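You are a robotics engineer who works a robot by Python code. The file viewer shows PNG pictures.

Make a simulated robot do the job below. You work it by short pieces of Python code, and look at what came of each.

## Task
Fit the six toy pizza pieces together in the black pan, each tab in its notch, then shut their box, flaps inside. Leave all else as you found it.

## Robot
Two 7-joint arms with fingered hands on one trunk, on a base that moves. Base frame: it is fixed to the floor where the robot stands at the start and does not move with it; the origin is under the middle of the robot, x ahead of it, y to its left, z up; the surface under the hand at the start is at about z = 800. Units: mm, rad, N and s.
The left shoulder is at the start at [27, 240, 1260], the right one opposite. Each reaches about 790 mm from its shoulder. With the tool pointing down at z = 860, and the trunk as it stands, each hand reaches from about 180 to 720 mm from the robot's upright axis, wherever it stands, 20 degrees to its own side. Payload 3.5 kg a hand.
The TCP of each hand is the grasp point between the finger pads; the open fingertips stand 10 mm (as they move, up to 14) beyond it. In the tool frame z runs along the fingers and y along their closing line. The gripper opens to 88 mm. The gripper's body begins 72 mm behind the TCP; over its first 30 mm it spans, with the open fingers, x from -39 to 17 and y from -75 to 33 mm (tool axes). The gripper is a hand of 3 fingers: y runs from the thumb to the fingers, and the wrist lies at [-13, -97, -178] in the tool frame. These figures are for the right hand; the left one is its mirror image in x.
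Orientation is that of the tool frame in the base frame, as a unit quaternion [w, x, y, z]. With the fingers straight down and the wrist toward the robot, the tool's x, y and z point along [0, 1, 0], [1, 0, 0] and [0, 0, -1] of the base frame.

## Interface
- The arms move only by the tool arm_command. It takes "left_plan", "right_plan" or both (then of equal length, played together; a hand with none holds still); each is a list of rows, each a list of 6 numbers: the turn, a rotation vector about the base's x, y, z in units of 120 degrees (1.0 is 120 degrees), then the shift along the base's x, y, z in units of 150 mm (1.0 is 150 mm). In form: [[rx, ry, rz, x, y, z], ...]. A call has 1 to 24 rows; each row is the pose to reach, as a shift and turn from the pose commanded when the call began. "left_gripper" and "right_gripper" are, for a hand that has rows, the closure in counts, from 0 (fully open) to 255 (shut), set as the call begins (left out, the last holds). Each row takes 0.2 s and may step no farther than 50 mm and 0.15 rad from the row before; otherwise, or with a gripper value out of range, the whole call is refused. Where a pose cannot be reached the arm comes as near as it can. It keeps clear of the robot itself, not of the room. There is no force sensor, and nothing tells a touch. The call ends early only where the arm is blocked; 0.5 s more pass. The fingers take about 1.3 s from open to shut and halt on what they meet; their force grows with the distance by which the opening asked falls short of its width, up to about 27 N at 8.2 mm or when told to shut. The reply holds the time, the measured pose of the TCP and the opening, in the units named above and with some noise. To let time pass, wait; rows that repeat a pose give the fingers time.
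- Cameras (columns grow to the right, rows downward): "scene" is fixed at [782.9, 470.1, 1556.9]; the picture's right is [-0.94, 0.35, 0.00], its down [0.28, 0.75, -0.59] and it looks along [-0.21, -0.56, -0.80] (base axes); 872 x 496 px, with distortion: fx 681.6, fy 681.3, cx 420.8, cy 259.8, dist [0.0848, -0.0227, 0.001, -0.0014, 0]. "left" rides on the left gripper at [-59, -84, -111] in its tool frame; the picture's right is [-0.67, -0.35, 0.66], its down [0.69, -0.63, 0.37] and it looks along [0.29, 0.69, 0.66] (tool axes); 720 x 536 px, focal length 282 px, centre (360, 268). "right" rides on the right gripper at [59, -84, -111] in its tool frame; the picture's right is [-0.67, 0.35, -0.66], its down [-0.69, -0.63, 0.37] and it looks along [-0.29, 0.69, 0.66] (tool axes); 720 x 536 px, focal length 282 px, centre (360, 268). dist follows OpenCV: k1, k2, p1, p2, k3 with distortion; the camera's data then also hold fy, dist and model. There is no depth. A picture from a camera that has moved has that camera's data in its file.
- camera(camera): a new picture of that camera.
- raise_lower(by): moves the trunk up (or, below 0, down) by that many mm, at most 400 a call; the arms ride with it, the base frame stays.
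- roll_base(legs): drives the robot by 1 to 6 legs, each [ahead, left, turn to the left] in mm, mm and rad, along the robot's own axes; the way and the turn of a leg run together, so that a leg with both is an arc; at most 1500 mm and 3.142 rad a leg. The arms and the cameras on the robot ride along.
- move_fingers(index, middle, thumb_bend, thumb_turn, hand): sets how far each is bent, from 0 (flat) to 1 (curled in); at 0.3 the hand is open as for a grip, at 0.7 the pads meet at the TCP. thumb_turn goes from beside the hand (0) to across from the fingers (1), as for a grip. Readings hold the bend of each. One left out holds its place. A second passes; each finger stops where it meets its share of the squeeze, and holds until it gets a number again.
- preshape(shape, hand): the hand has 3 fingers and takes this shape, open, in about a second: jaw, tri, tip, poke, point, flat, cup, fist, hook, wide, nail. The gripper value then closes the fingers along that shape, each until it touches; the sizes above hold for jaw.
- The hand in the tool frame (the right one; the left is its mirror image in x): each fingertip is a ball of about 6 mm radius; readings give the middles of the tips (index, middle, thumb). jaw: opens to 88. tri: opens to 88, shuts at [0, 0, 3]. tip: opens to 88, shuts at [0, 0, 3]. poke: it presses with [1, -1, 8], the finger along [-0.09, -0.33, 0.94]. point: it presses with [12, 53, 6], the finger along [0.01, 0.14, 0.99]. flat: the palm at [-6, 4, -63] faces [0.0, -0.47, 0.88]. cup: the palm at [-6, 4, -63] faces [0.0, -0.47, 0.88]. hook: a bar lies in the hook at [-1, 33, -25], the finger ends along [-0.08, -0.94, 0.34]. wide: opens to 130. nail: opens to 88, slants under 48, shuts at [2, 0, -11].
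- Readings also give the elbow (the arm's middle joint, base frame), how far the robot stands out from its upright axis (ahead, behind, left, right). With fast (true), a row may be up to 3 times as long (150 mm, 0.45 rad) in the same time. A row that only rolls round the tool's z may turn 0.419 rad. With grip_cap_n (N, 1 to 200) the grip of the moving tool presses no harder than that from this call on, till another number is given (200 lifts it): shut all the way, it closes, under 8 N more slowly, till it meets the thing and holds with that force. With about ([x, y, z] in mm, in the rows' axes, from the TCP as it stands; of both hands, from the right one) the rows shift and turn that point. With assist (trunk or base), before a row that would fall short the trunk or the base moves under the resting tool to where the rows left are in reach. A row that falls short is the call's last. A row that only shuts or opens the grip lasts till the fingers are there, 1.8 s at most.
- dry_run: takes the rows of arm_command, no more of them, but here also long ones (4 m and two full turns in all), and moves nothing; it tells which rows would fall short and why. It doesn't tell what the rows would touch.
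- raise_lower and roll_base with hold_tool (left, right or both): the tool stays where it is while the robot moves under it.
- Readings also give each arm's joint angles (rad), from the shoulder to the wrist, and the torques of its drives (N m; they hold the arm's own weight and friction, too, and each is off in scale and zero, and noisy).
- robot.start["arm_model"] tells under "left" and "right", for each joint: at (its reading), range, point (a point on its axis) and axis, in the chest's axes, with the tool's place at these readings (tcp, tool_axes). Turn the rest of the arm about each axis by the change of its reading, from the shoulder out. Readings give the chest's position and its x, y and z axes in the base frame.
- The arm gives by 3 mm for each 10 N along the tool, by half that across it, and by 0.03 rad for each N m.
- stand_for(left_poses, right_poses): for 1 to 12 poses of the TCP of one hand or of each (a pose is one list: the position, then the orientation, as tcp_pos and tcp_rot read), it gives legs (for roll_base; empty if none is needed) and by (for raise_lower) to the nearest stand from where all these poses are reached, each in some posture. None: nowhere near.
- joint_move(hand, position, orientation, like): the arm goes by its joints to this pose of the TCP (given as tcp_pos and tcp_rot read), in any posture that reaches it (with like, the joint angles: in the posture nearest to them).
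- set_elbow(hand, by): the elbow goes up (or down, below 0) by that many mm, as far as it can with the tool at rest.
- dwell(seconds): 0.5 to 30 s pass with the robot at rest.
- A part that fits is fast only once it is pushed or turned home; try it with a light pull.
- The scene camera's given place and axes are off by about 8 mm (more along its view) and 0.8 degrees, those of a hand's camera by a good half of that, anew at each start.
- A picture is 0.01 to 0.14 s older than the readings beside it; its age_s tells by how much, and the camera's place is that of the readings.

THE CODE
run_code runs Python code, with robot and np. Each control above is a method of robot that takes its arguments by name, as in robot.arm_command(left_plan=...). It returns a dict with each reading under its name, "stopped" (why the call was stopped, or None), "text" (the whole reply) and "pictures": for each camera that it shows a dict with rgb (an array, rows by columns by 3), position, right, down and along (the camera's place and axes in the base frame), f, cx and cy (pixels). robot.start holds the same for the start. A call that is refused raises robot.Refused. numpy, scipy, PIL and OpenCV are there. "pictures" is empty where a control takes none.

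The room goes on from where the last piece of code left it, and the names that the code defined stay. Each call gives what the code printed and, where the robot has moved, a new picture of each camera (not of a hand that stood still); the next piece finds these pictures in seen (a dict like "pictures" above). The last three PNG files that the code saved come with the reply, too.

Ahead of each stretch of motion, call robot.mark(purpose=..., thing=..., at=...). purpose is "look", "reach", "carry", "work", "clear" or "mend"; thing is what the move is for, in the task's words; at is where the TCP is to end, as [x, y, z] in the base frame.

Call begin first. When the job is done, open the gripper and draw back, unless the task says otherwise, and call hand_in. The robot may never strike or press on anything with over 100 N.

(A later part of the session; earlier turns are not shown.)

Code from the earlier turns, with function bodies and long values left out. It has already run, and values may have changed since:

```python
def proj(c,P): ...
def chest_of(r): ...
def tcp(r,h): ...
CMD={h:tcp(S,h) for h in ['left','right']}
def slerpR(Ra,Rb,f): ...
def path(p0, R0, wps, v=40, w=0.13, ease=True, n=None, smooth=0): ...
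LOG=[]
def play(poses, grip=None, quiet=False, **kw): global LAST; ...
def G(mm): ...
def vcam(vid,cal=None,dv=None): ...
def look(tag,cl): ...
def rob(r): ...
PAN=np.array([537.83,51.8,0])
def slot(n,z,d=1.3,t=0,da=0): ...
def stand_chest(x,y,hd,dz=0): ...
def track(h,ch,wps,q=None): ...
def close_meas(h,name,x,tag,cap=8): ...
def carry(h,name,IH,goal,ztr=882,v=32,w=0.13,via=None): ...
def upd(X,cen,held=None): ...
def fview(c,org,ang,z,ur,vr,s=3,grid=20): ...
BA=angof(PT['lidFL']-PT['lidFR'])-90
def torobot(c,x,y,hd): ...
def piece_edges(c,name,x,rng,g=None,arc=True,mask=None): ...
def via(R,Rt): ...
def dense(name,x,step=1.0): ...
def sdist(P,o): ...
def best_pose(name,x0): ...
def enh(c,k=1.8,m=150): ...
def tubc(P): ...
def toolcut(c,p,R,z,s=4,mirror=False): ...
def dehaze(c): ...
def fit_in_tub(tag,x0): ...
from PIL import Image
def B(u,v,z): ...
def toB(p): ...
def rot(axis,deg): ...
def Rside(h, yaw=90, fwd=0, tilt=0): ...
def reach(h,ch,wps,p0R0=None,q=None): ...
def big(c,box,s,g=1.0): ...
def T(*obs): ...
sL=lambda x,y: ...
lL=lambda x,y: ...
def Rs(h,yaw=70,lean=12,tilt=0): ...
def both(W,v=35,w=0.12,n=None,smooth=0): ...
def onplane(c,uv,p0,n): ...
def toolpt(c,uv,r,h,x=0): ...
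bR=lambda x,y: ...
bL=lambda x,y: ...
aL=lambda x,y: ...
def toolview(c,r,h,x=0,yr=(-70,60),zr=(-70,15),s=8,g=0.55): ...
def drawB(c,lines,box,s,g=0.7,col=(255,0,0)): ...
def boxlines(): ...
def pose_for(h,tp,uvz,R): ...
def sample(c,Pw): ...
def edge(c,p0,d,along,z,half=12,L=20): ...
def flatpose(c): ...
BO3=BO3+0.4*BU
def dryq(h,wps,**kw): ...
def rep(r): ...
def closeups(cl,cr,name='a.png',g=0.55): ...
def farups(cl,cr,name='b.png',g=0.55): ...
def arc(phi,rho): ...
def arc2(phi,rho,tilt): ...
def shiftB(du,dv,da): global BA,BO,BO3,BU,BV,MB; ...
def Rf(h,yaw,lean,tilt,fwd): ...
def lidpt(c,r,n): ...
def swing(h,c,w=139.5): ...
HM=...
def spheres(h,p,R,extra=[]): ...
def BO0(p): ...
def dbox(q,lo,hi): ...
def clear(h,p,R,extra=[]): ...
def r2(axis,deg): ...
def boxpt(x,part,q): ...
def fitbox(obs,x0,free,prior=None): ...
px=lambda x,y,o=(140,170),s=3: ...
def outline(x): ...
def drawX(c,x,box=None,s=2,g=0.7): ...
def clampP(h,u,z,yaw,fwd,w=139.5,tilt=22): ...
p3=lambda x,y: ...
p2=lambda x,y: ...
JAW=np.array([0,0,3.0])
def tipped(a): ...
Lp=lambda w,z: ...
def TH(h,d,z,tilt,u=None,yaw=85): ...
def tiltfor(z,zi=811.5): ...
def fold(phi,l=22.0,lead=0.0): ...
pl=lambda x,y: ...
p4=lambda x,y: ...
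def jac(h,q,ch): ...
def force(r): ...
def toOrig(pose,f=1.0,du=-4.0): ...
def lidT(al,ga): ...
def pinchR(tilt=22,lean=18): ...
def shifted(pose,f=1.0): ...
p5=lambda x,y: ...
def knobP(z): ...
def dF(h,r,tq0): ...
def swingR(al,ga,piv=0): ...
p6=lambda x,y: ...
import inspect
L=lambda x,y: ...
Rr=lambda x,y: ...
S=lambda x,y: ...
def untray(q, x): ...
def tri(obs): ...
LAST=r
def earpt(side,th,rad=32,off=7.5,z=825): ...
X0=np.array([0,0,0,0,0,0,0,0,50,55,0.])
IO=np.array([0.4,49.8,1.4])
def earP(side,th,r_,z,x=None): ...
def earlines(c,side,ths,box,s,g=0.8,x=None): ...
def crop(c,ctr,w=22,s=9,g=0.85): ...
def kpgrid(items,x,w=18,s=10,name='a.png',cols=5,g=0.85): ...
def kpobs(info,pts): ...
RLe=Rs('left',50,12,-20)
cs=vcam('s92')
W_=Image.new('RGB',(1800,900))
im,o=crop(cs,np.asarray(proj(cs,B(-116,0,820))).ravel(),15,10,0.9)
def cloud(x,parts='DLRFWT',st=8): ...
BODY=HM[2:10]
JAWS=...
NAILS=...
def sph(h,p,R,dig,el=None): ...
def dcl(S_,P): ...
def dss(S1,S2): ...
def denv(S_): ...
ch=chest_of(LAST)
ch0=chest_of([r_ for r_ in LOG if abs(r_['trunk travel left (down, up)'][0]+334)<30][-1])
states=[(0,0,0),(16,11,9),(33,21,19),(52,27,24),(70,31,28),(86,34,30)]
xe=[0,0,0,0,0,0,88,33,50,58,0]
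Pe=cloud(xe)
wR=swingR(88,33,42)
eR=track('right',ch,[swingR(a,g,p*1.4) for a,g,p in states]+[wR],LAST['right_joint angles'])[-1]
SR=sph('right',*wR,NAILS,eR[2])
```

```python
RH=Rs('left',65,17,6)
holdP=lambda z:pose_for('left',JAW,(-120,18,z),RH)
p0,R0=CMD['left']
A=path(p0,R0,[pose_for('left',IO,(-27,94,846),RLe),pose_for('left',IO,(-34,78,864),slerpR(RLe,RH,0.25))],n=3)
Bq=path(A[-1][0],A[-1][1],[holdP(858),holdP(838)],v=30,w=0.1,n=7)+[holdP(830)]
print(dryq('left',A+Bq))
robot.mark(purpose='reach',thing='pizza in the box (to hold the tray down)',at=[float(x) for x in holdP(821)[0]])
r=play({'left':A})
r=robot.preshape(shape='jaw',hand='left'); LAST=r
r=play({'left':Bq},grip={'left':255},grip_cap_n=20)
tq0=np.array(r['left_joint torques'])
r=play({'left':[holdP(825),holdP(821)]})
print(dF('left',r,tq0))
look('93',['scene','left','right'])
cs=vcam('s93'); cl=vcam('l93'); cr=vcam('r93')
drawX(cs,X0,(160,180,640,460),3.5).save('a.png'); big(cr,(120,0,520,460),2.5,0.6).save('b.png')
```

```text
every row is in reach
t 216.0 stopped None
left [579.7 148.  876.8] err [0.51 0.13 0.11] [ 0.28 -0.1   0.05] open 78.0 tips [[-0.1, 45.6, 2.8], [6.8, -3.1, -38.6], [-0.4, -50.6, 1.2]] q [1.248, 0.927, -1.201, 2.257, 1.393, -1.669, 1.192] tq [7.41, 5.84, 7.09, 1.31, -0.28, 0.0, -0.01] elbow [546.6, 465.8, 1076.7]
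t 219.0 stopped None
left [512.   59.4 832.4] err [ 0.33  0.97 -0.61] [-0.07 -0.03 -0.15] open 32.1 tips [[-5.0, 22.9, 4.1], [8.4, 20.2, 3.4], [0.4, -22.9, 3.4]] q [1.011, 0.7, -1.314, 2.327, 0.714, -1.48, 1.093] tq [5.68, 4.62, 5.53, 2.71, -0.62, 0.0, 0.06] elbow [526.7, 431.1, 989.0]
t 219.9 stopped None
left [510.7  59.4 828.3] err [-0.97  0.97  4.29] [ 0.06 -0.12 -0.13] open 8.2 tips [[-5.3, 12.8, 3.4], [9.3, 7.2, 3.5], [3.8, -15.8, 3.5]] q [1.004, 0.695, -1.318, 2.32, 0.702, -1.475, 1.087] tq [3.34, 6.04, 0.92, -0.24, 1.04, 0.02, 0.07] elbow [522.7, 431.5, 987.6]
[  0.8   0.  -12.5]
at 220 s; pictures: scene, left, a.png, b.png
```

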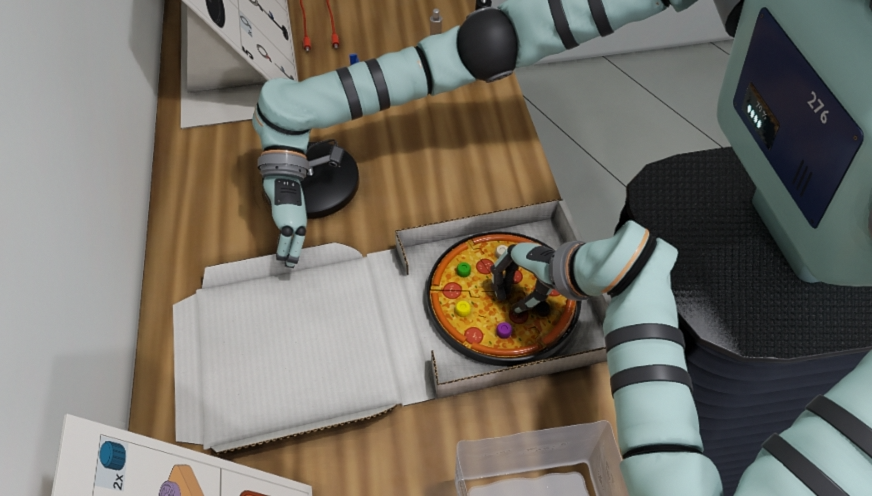

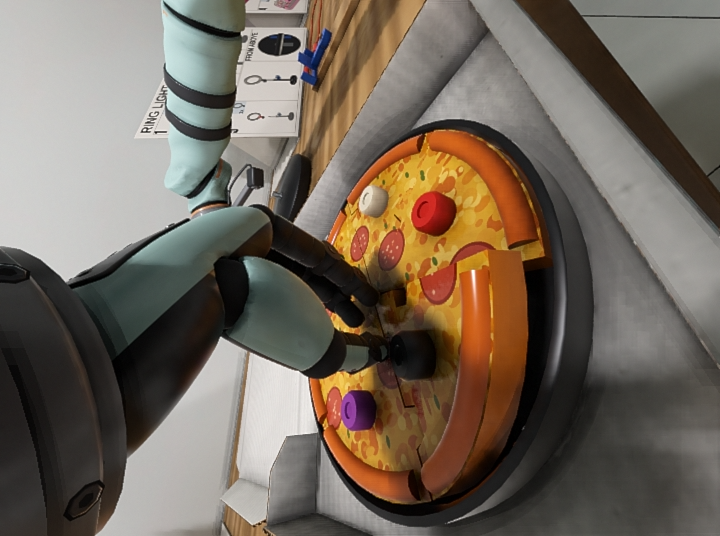

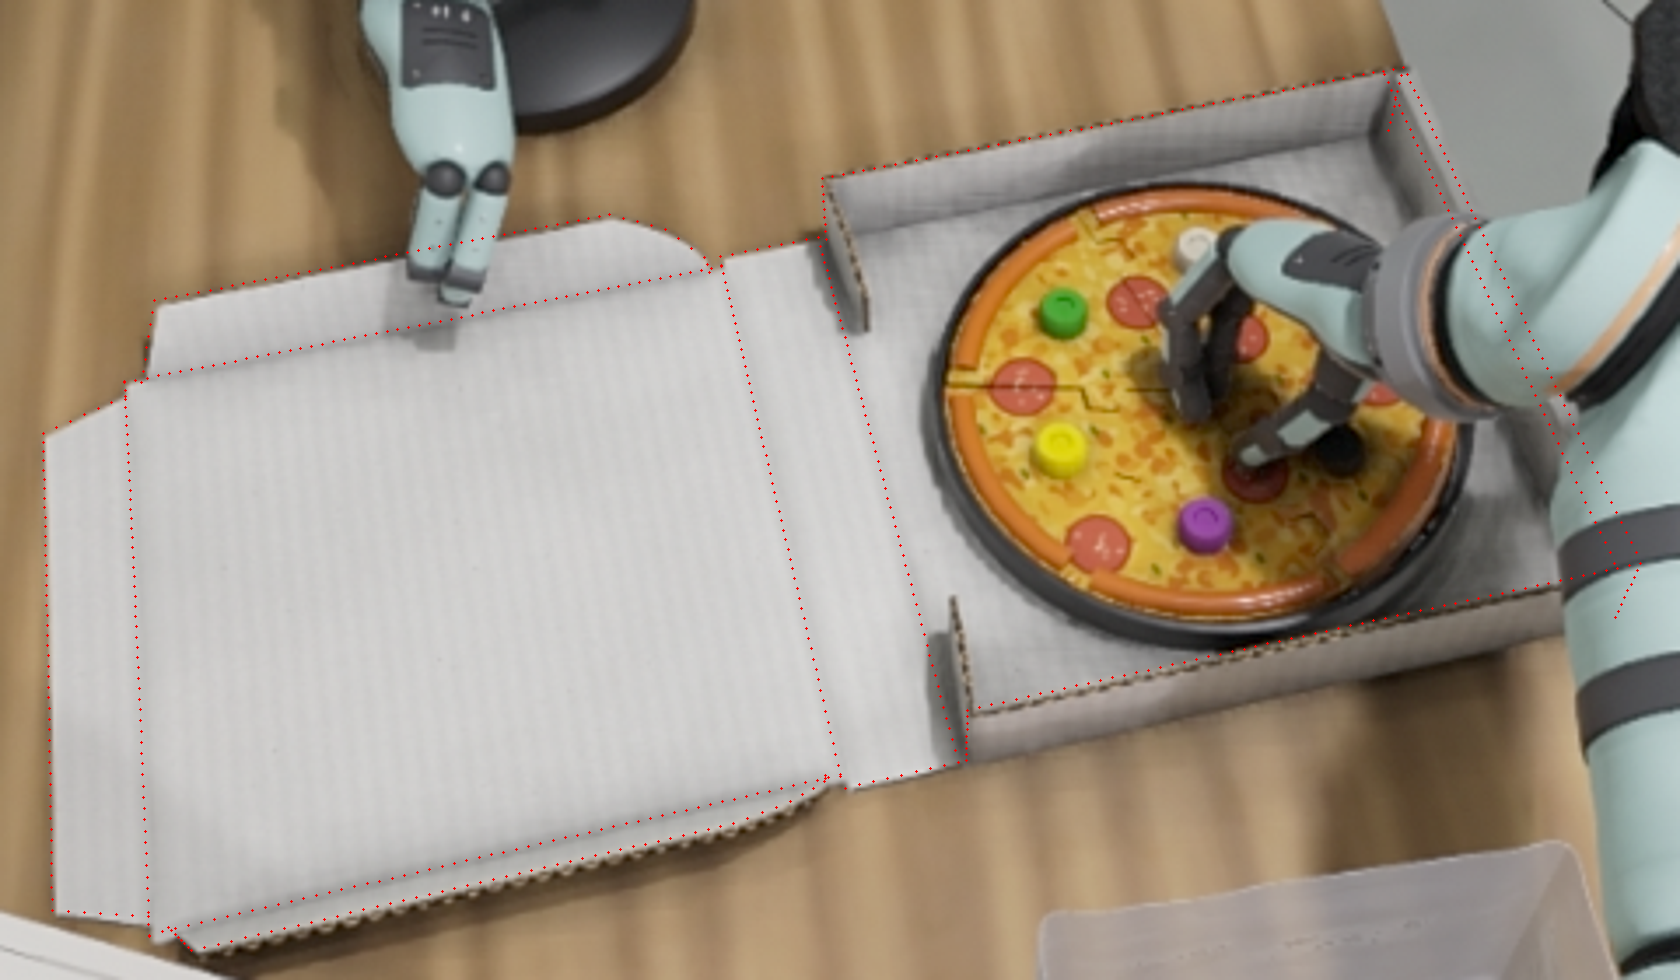

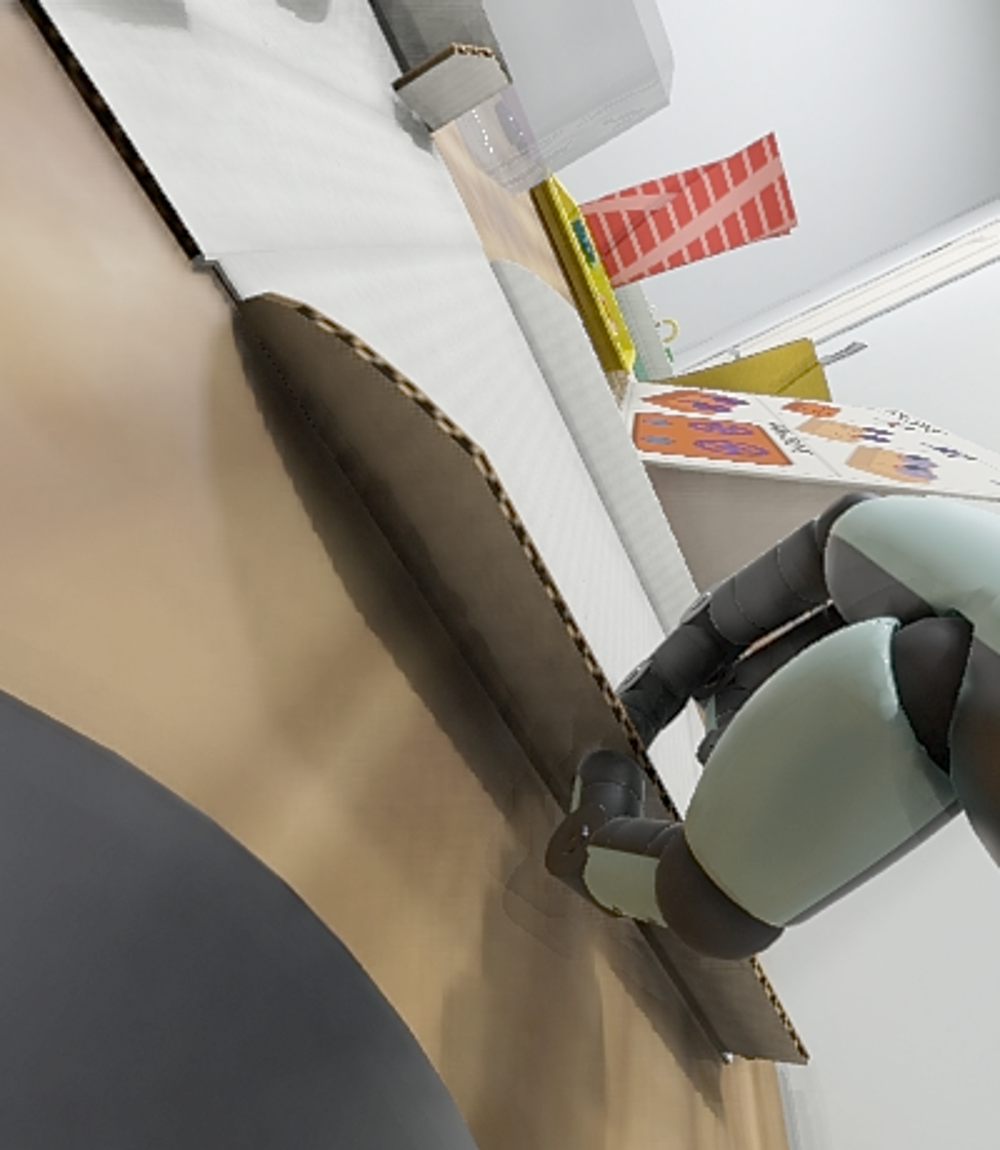

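```python
big(cl,(290,110,620,536),3.2,0.6).save('a.png'); big(cs,(420,220,600,380),8,0.8).save('b.png')
big(cl,(330,240,470,430),7,0.45).save('c.png')
p,R=tcp(LAST,'left')
for t_ in LAST['left_fingertips']: print(toB(p+R@np.array(t_)).round(1))
print(LOG[-2]['left_fingertips'],[toB(tcp(LOG[-2],'left')[0]+tcp(LOG[-2],'left')[1]@np.array(t_)).round(1) for t_ in LOG[-2]['left_fingertips']])
print([toB(p+R@np.array([0,-50,1.])).round() for p,R in Bq])
```

```text
[-121.7    3.3  824.8]
[-111.2   14.3  828.4]
[-124.9   33.2  824.5]
[[-5.0, 22.9, 4.1], [8.4, 20.2, 3.4], [0.4, -22.9, 3.4]] [array([-116. ,   -5.6,  829.4]), array([-105.6,    2.2,  833.7]), array([-129.4,   38.5,  827. ])]
[array([-102.,  142.,  884.]), array([-111.,  126.,  877.]), array([-119.,  109.,  871.]), array([-128.,   91.,  865.]), array([-136.,   74.,  859.]), array([-141.,   62.,  846.]), array([-141.,   62.,  835.]), array([-141.,   62.,  827.])]
at 220 s; pictures: a.png, b.png, c.png
```

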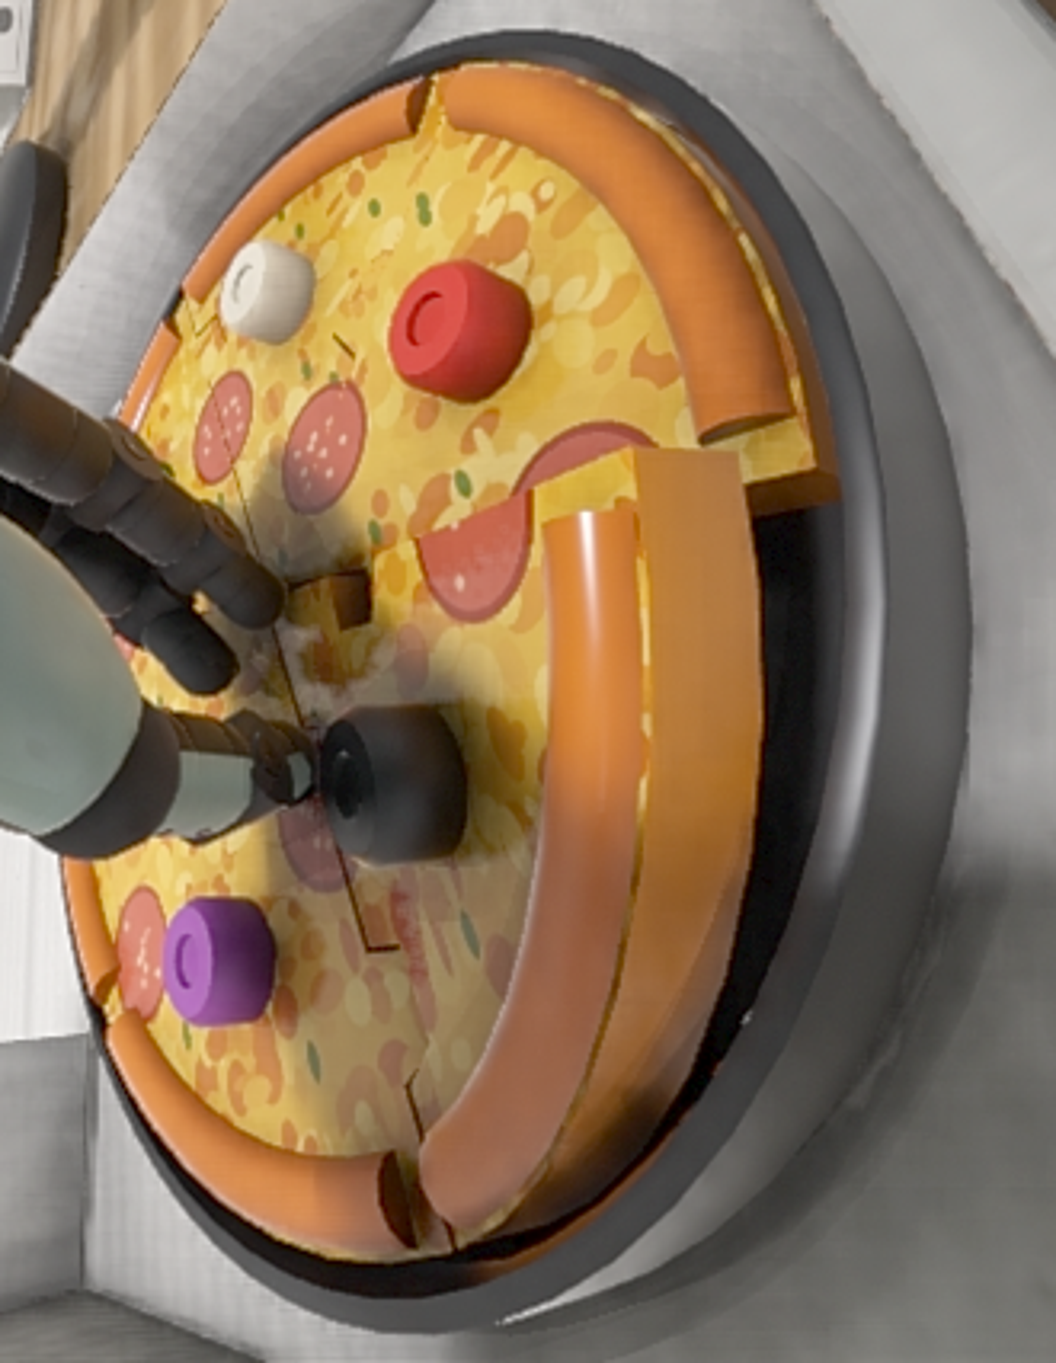

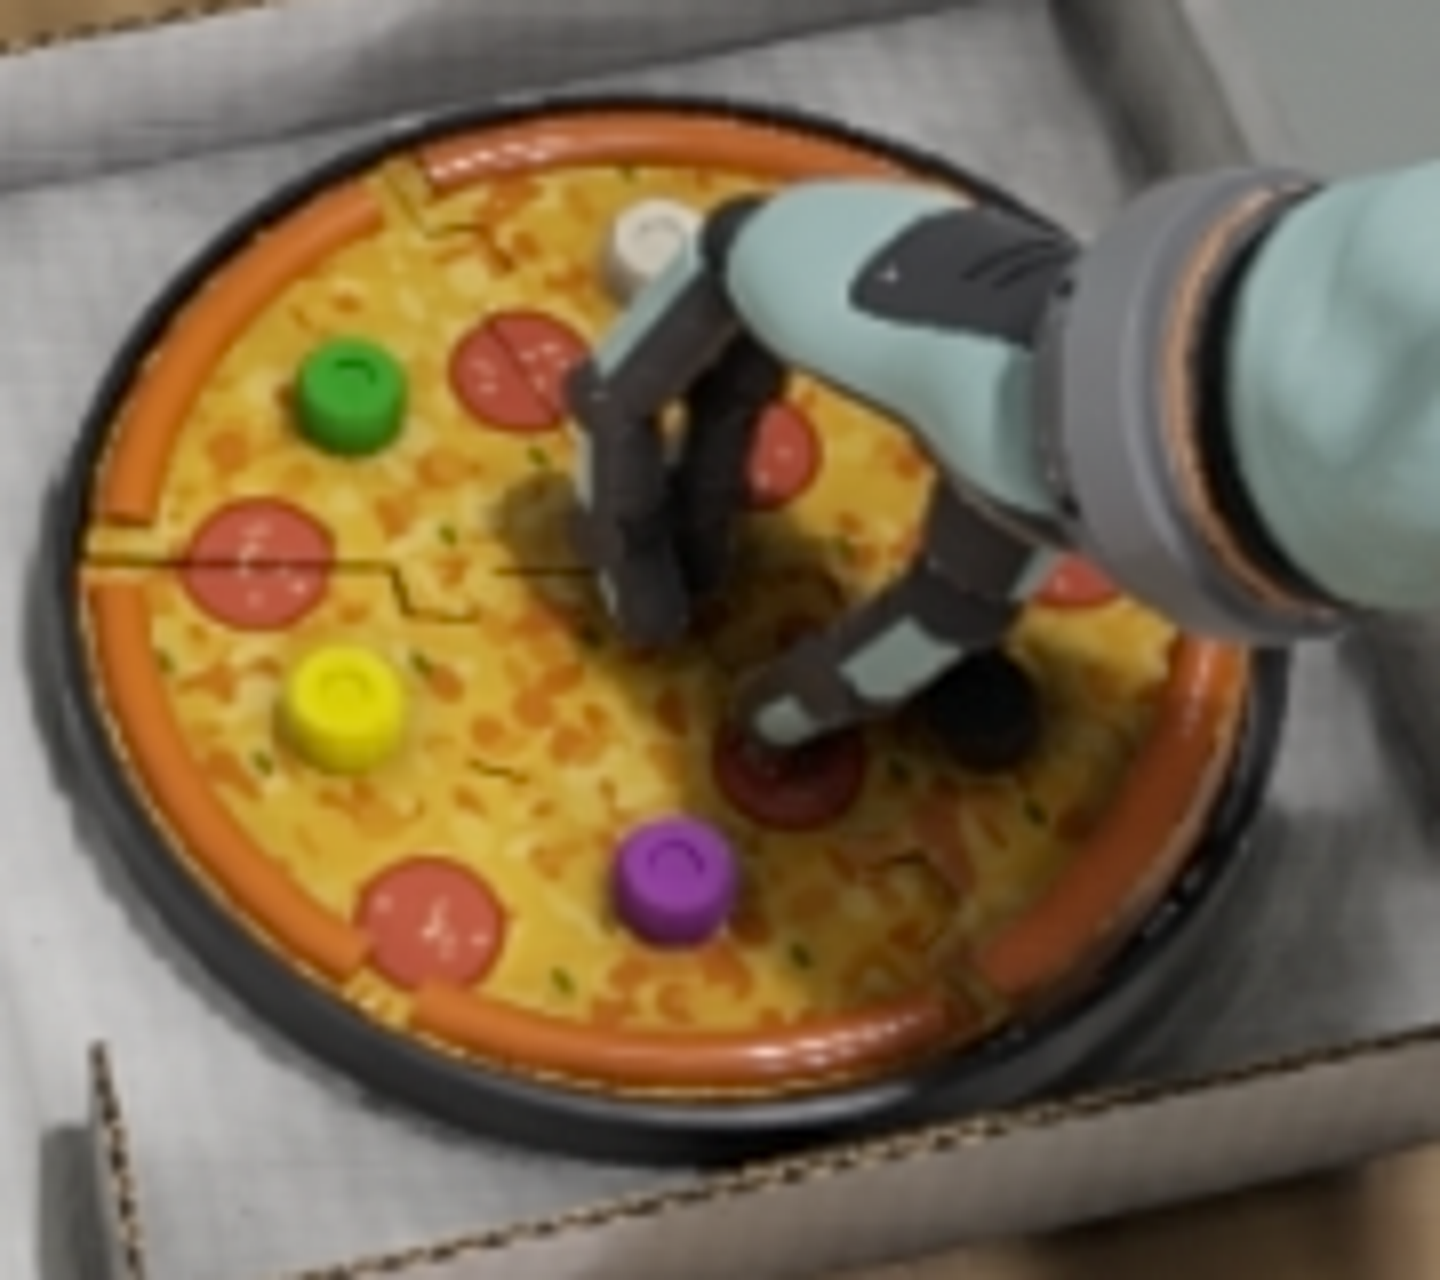

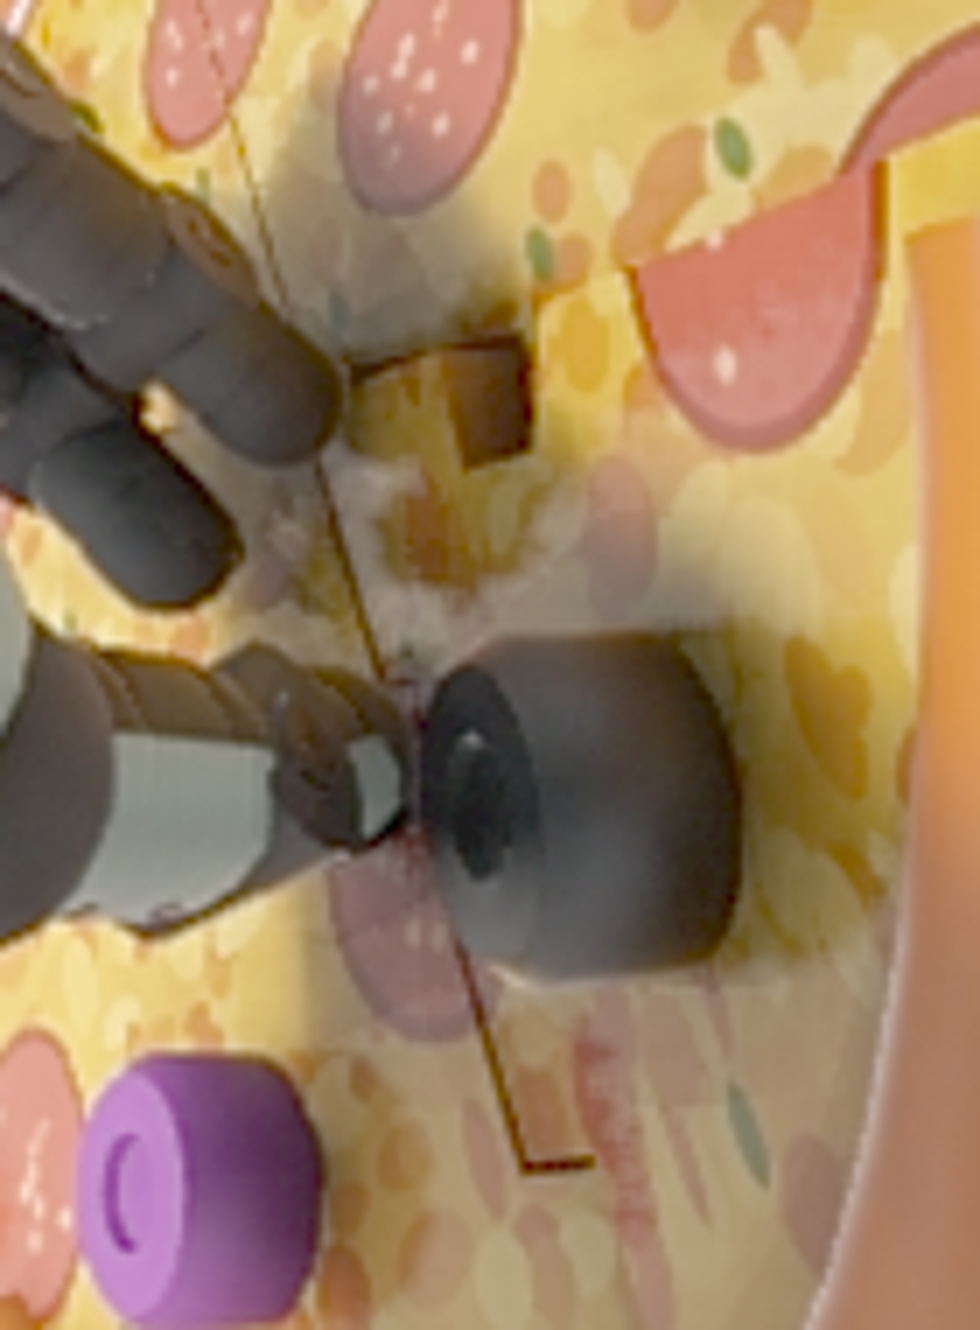

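```python
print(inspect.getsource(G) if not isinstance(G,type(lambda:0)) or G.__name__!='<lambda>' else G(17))
robot.mark(purpose='mend',thing='black pizza piece',at=[float(x) for x in holdP(850)[0]])
r=play({'left':[holdP(823.5),holdP(826),holdP(829),holdP(838),holdP(850)]},grip={'left':G(17)})
look('94',['scene','left'])
cs=vcam('s94'); cl=vcam('l94')
big(cl,(290,90,640,536),3.0,0.6).save('a.png'); big(cs,(420,220,600,380),8,0.8).save('b.png')
```

```text
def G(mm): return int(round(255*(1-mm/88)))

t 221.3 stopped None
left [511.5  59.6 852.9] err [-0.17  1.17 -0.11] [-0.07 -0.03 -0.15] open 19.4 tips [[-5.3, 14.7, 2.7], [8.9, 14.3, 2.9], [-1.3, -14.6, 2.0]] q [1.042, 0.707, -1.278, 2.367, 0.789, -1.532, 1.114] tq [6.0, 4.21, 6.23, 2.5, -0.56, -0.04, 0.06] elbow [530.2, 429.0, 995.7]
at 221 s; pictures: scene, left, a.png, b.png
```

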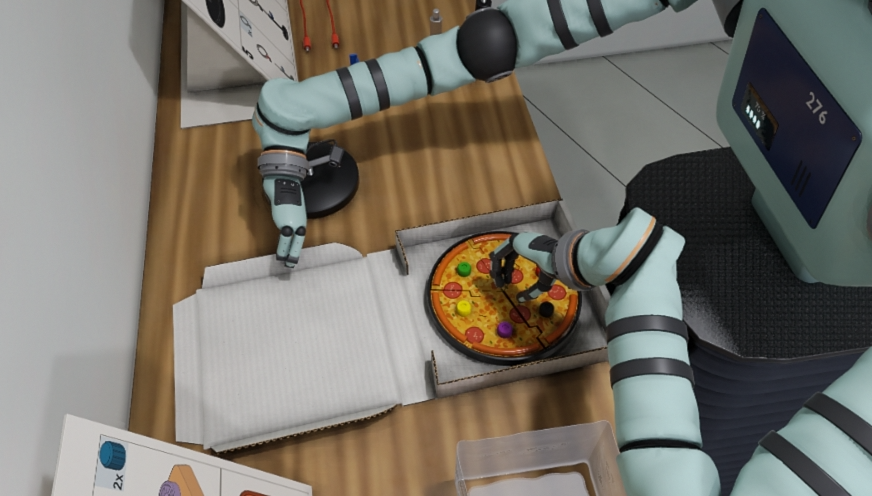

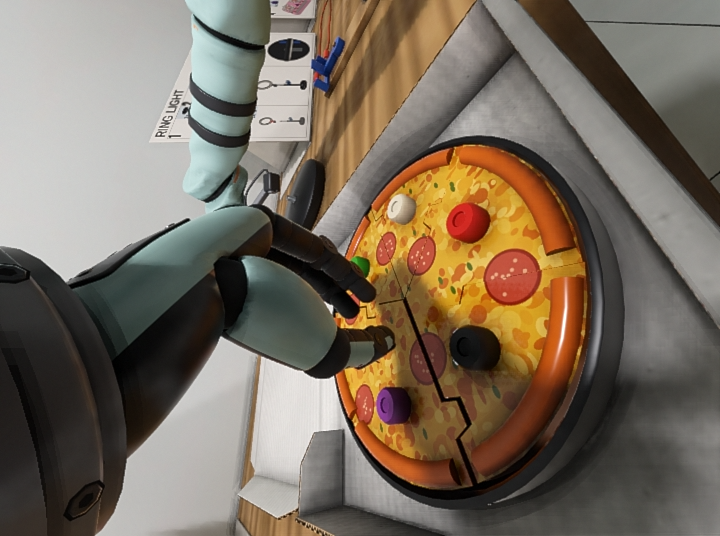

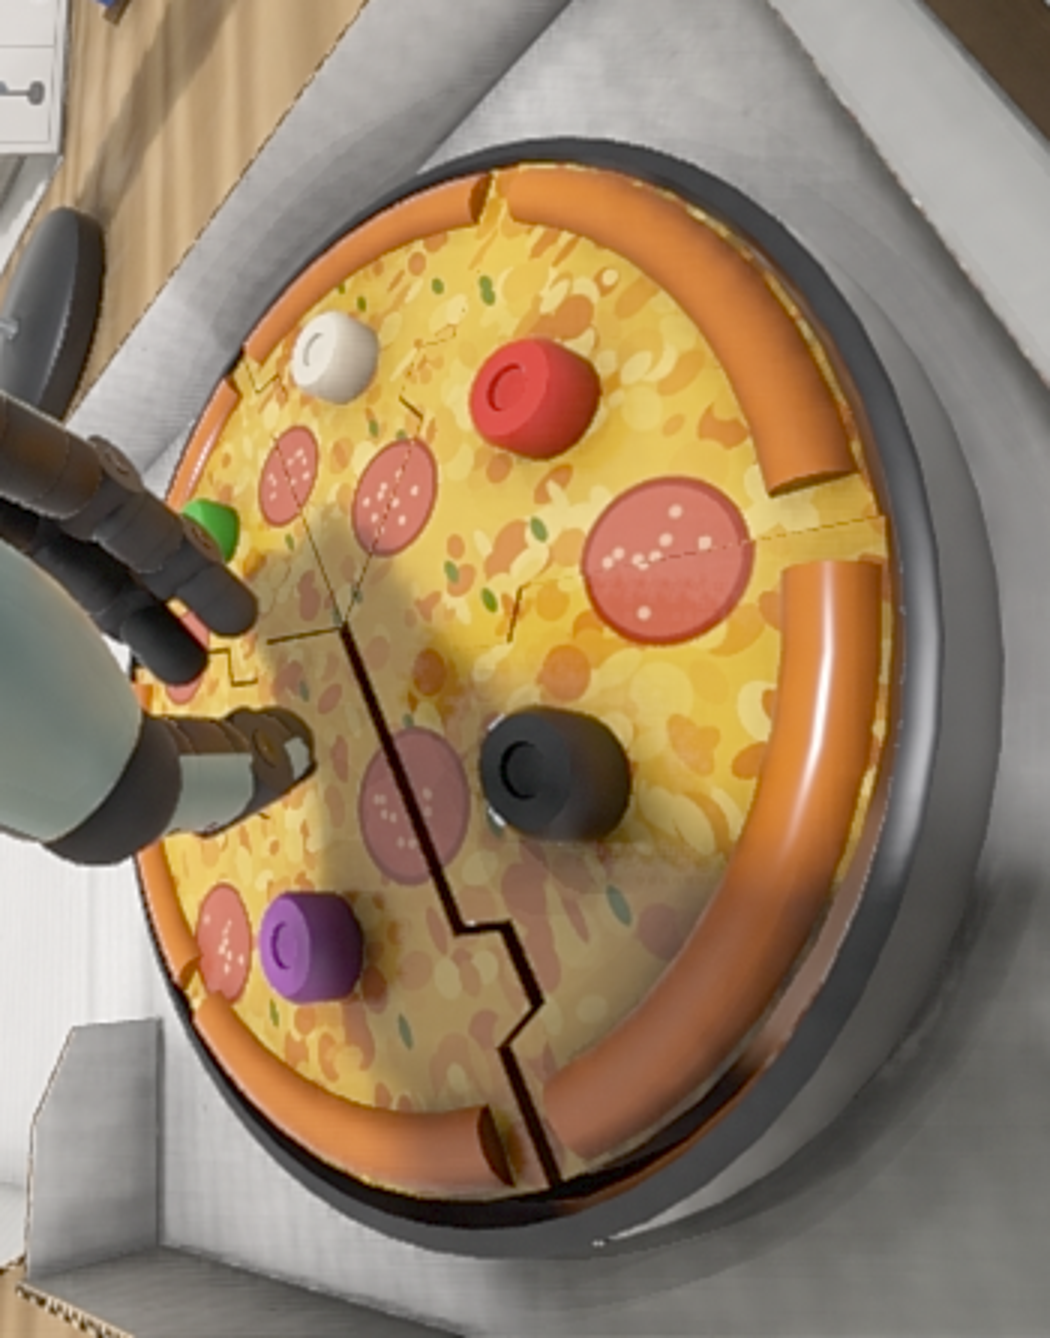

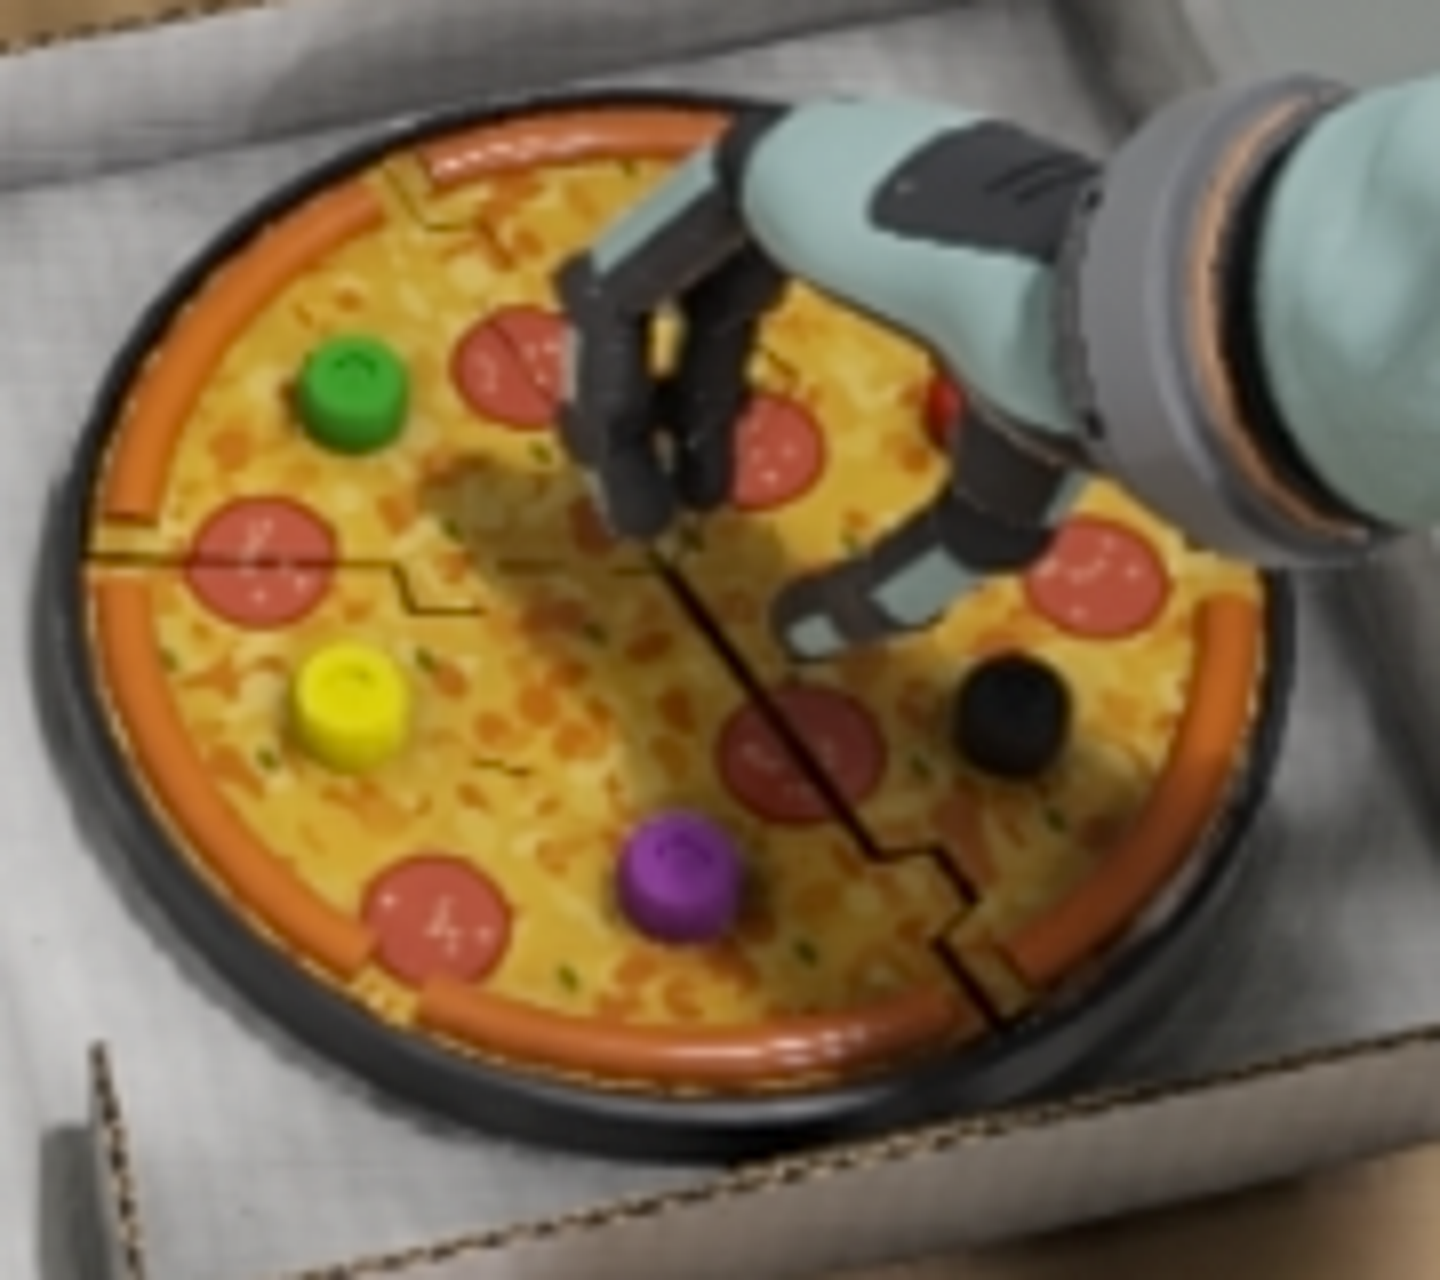

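```python
im=fview(cl,BO3,BA,819.9,(-225,-10),(-110,110),s=5,grid=20); im=(255*(im/255.)**0.6).astype(np.uint8); Image.fromarray(im).save('a.png')
im=fview(cl,BO3,BA,832,(-225,-10),(-110,110),s=5,grid=20); im=(255*(im/255.)**0.5).astype(np.uint8); Image.fromarray(im).save('b.png')
for loc in [(-162,41),(-105,55)]:
  for yaw,lean,tilt in [(55,12,0),(55,8,0),(45,8,0),(65,12,0),(65,17,6),(55,12,6)]:
    R_=Rs('left',yaw,lean,tilt); w=pose_for('left',JAW,(loc[0],loc[1],838),R_)
    e,q,el=track('left',ch,[w],LAST['left_joint angles'])[-1]; S_=sph('left',*w,JAWS,el)
    print(loc,yaw,lean,tilt,e,q,toB(el).round(),denv(S_),dcl(S_,Pe),'hands',dss(S_,SR))
```

```text
(-162, 41) 55 12 0 0.0 [ 0.96  0.65 -1.28  2.45  0.94 -1.88  1.44] [-160.  377.  969.] {'tub': 23, 'table': 30} {'D': 75, 'F': 72, 'L': 53, 'R': 148, 'W': 141, 'T': 42} hands 102
(-162, 41) 55 8 0 0.001 [ 0.97  0.69 -1.26  2.44  0.95 -1.77  1.41] [-161.  387.  976.] {'tub': 31, 'table': 30} {'D': 68, 'F': 62, 'L': 48, 'R': 148, 'W': 139, 'T': 44} hands 103
(-162, 41) 45 8 0 0.001 [ 0.91  0.6  -1.23  2.44  0.98 -2.01  1.63] [-170.  370.  954.] {'tub': 15, 'table': 30} {'D': 76, 'F': 72, 'L': 55, 'R': 148, 'W': 136, 'T': 41} hands 102
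(-162, 41) 65 12 0 0.001 [ 1.01  0.72 -1.3   2.45  0.91 -1.65  1.21] [-155.  394.  990.] {'tub': 41, 'table': 30} {'D': 67, 'F': 62, 'L': 46, 'R': 150, 'W': 145, 'T': 46} hands 104
(-162, 41) 65 17 6 0.001 [ 0.68  0.65 -1.11  2.48  0.71 -1.69  0.92] [-224.  401.  919.] {'tub': 47, 'table': 30} {'D': 85, 'F': 85, 'L': 64, 'R': 157, 'W': 149, 'T': 41} hands 111
(-162, 41) 55 12 6 0.0 [ 0.9   0.69 -1.29  2.48  0.74 -1.76  1.36] [-177.  395.  961.] {'tub': 31, 'table': 30} {'D': 85, 'F': 85, 'L': 66, 'R': 154, 'W': 144, 'T': 40} hands 110
(-105, 55) 55 12 0 0.0 [ 1.03  0.77 -1.23  2.33  0.94 -1.61  1.25] [-153.  404. 1003.] {'tub': 49, 'table': 30} {'D': 24, 'F': 24, 'L': 7, 'R': 136, 'W': 85, 'T': 42} hands 100
(-105, 55) 55 8 0 0.001 [ 1.03  0.8  -1.21  2.32  0.97 -1.52  1.22] [-155.  412. 1008.] {'tub': 54, 'table': 30} {'D': 16, 'F': 17, 'L': -4, 'R': 137, 'W': 83, 'T': 41} hands 103
(-105, 55) 45 8 0 0.0 [ 0.99  0.73 -1.18  2.33  0.98 -1.73  1.44] [-158.  397.  989.] {'tub': 39, 'table': 30} {'D': 25, 'F': 23, 'L': 7, 'R': 137, 'W': 80, 'T': 45} hands 104
(-105, 55) 65 12 0 0.0 [ 1.07  0.84 -1.25  2.32  0.95 -1.4   1.02] [-150.  417. 1022.] {'tub': 61, 'table': 30} {'D': 16, 'F': 18, 'L': -6, 'R': 137, 'W': 89, 'T': 39} hands 101
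(-105, 55) 65 17 6 0.001 [ 1.    0.86 -1.27  2.38  0.73 -1.35  1.01] [-164.  428. 1010.] {'tub': 53, 'table': 30} {'D': 36, 'F': 44, 'L': 14, 'R': 144, 'W': 92, 'T': 36} hands 106
(-105, 55) 55 12 6 0.001 [ 0.96  0.82 -1.22  2.37  0.77 -1.49  1.2 ] [-168.  421.  995.] {'tub': 46, 'table': 30} {'D': 36, 'F': 42, 'L': 15, 'R': 142, 'W': 88, 'T': 38} hands 106
at 221 s; pictures: a.png, b.png
```

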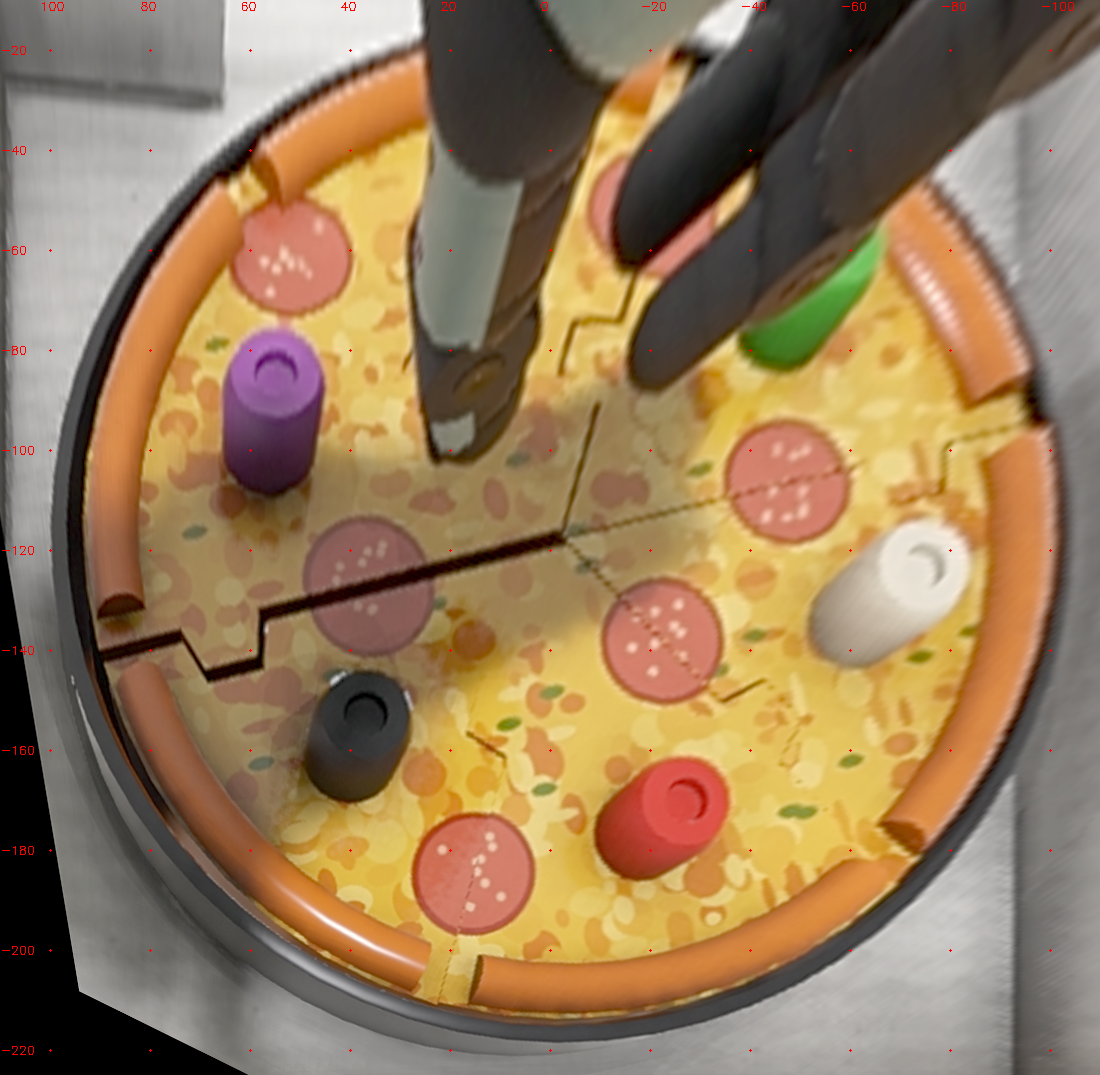

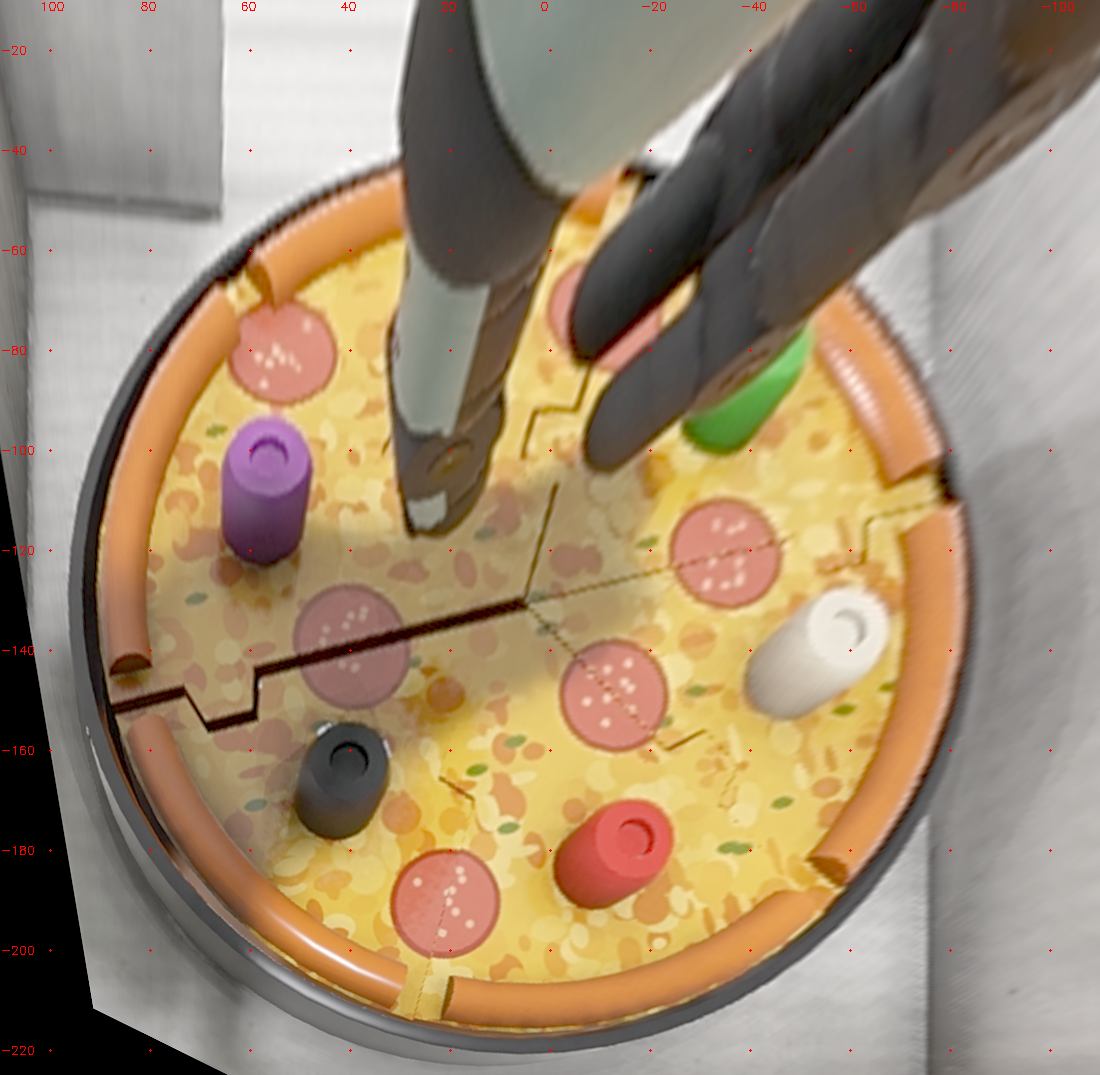

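```python
RH=Rs('left',66,12,0)
IJ={'left':np.array([-5.,6,3]),'right':np.array([5.,6,3])}
blackP=lambda z,du=0,dv=0:pose_for('left',IJ['left'],(-162+du,40.3+dv,z),RH)
p0,R0=CMD['left']
A=path(p0,R0,[blackP(851,-1.0),blackP(845,-1.0)],n=4)
print(dryq('left',A+[blackP(829)]))
robot.mark(purpose='reach',thing='black knob (to seat the piece and hold the tray down)',at=[float(x) for x in blackP(830)[0]])
r=play({'left':A},grip={'left':255},grip_cap_n=27)
tq0=np.array(r['left_joint torques'])
look('95',['scene','left'])
cs=vcam('s95'); cl=vcam('l95')
info=kpgrid([(cs,k) for k in ('fR','fL','wR','wL','trR','trL','tfR','sfR')],X0,cols=4)
im=fview(cl,BO3,BA,832,(-200,-120),(0,80),s=10,grid=10); im=(255*(im/255.)**0.45).astype(np.uint8); Image.fromarray(im).save('b.png')
p,R=tcp(r,'left'); print([toB(p+R@np.array(t_)).round(1) for t_ in r['left_fingertips']])
```

```text
every row is in reach
t 222.6 stopped None
left [475.4  92.9 849.3] err [0.39 0.09 0.17] [-0.18  0.01  0.19] open 0.0 tips [[-4.8, 3.0, 3.1], [9.1, 1.9, 4.4], [-0.8, -6.7, 2.4]] q [1.031, 0.757, -1.293, 2.478, 0.932, -1.634, 1.21] tq [6.05, 4.0, 5.95, 2.44, -0.42, -0.02, 0.01] elbow [528.0, 445.6, 999.8]
[array([-164.8,   41.6,  845.3]), array([-152.6,   48.3,  846.9]), array([-165.3,   52. ,  846.8])]
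at 223 s; pictures: scene, left, a.png, b.png
```

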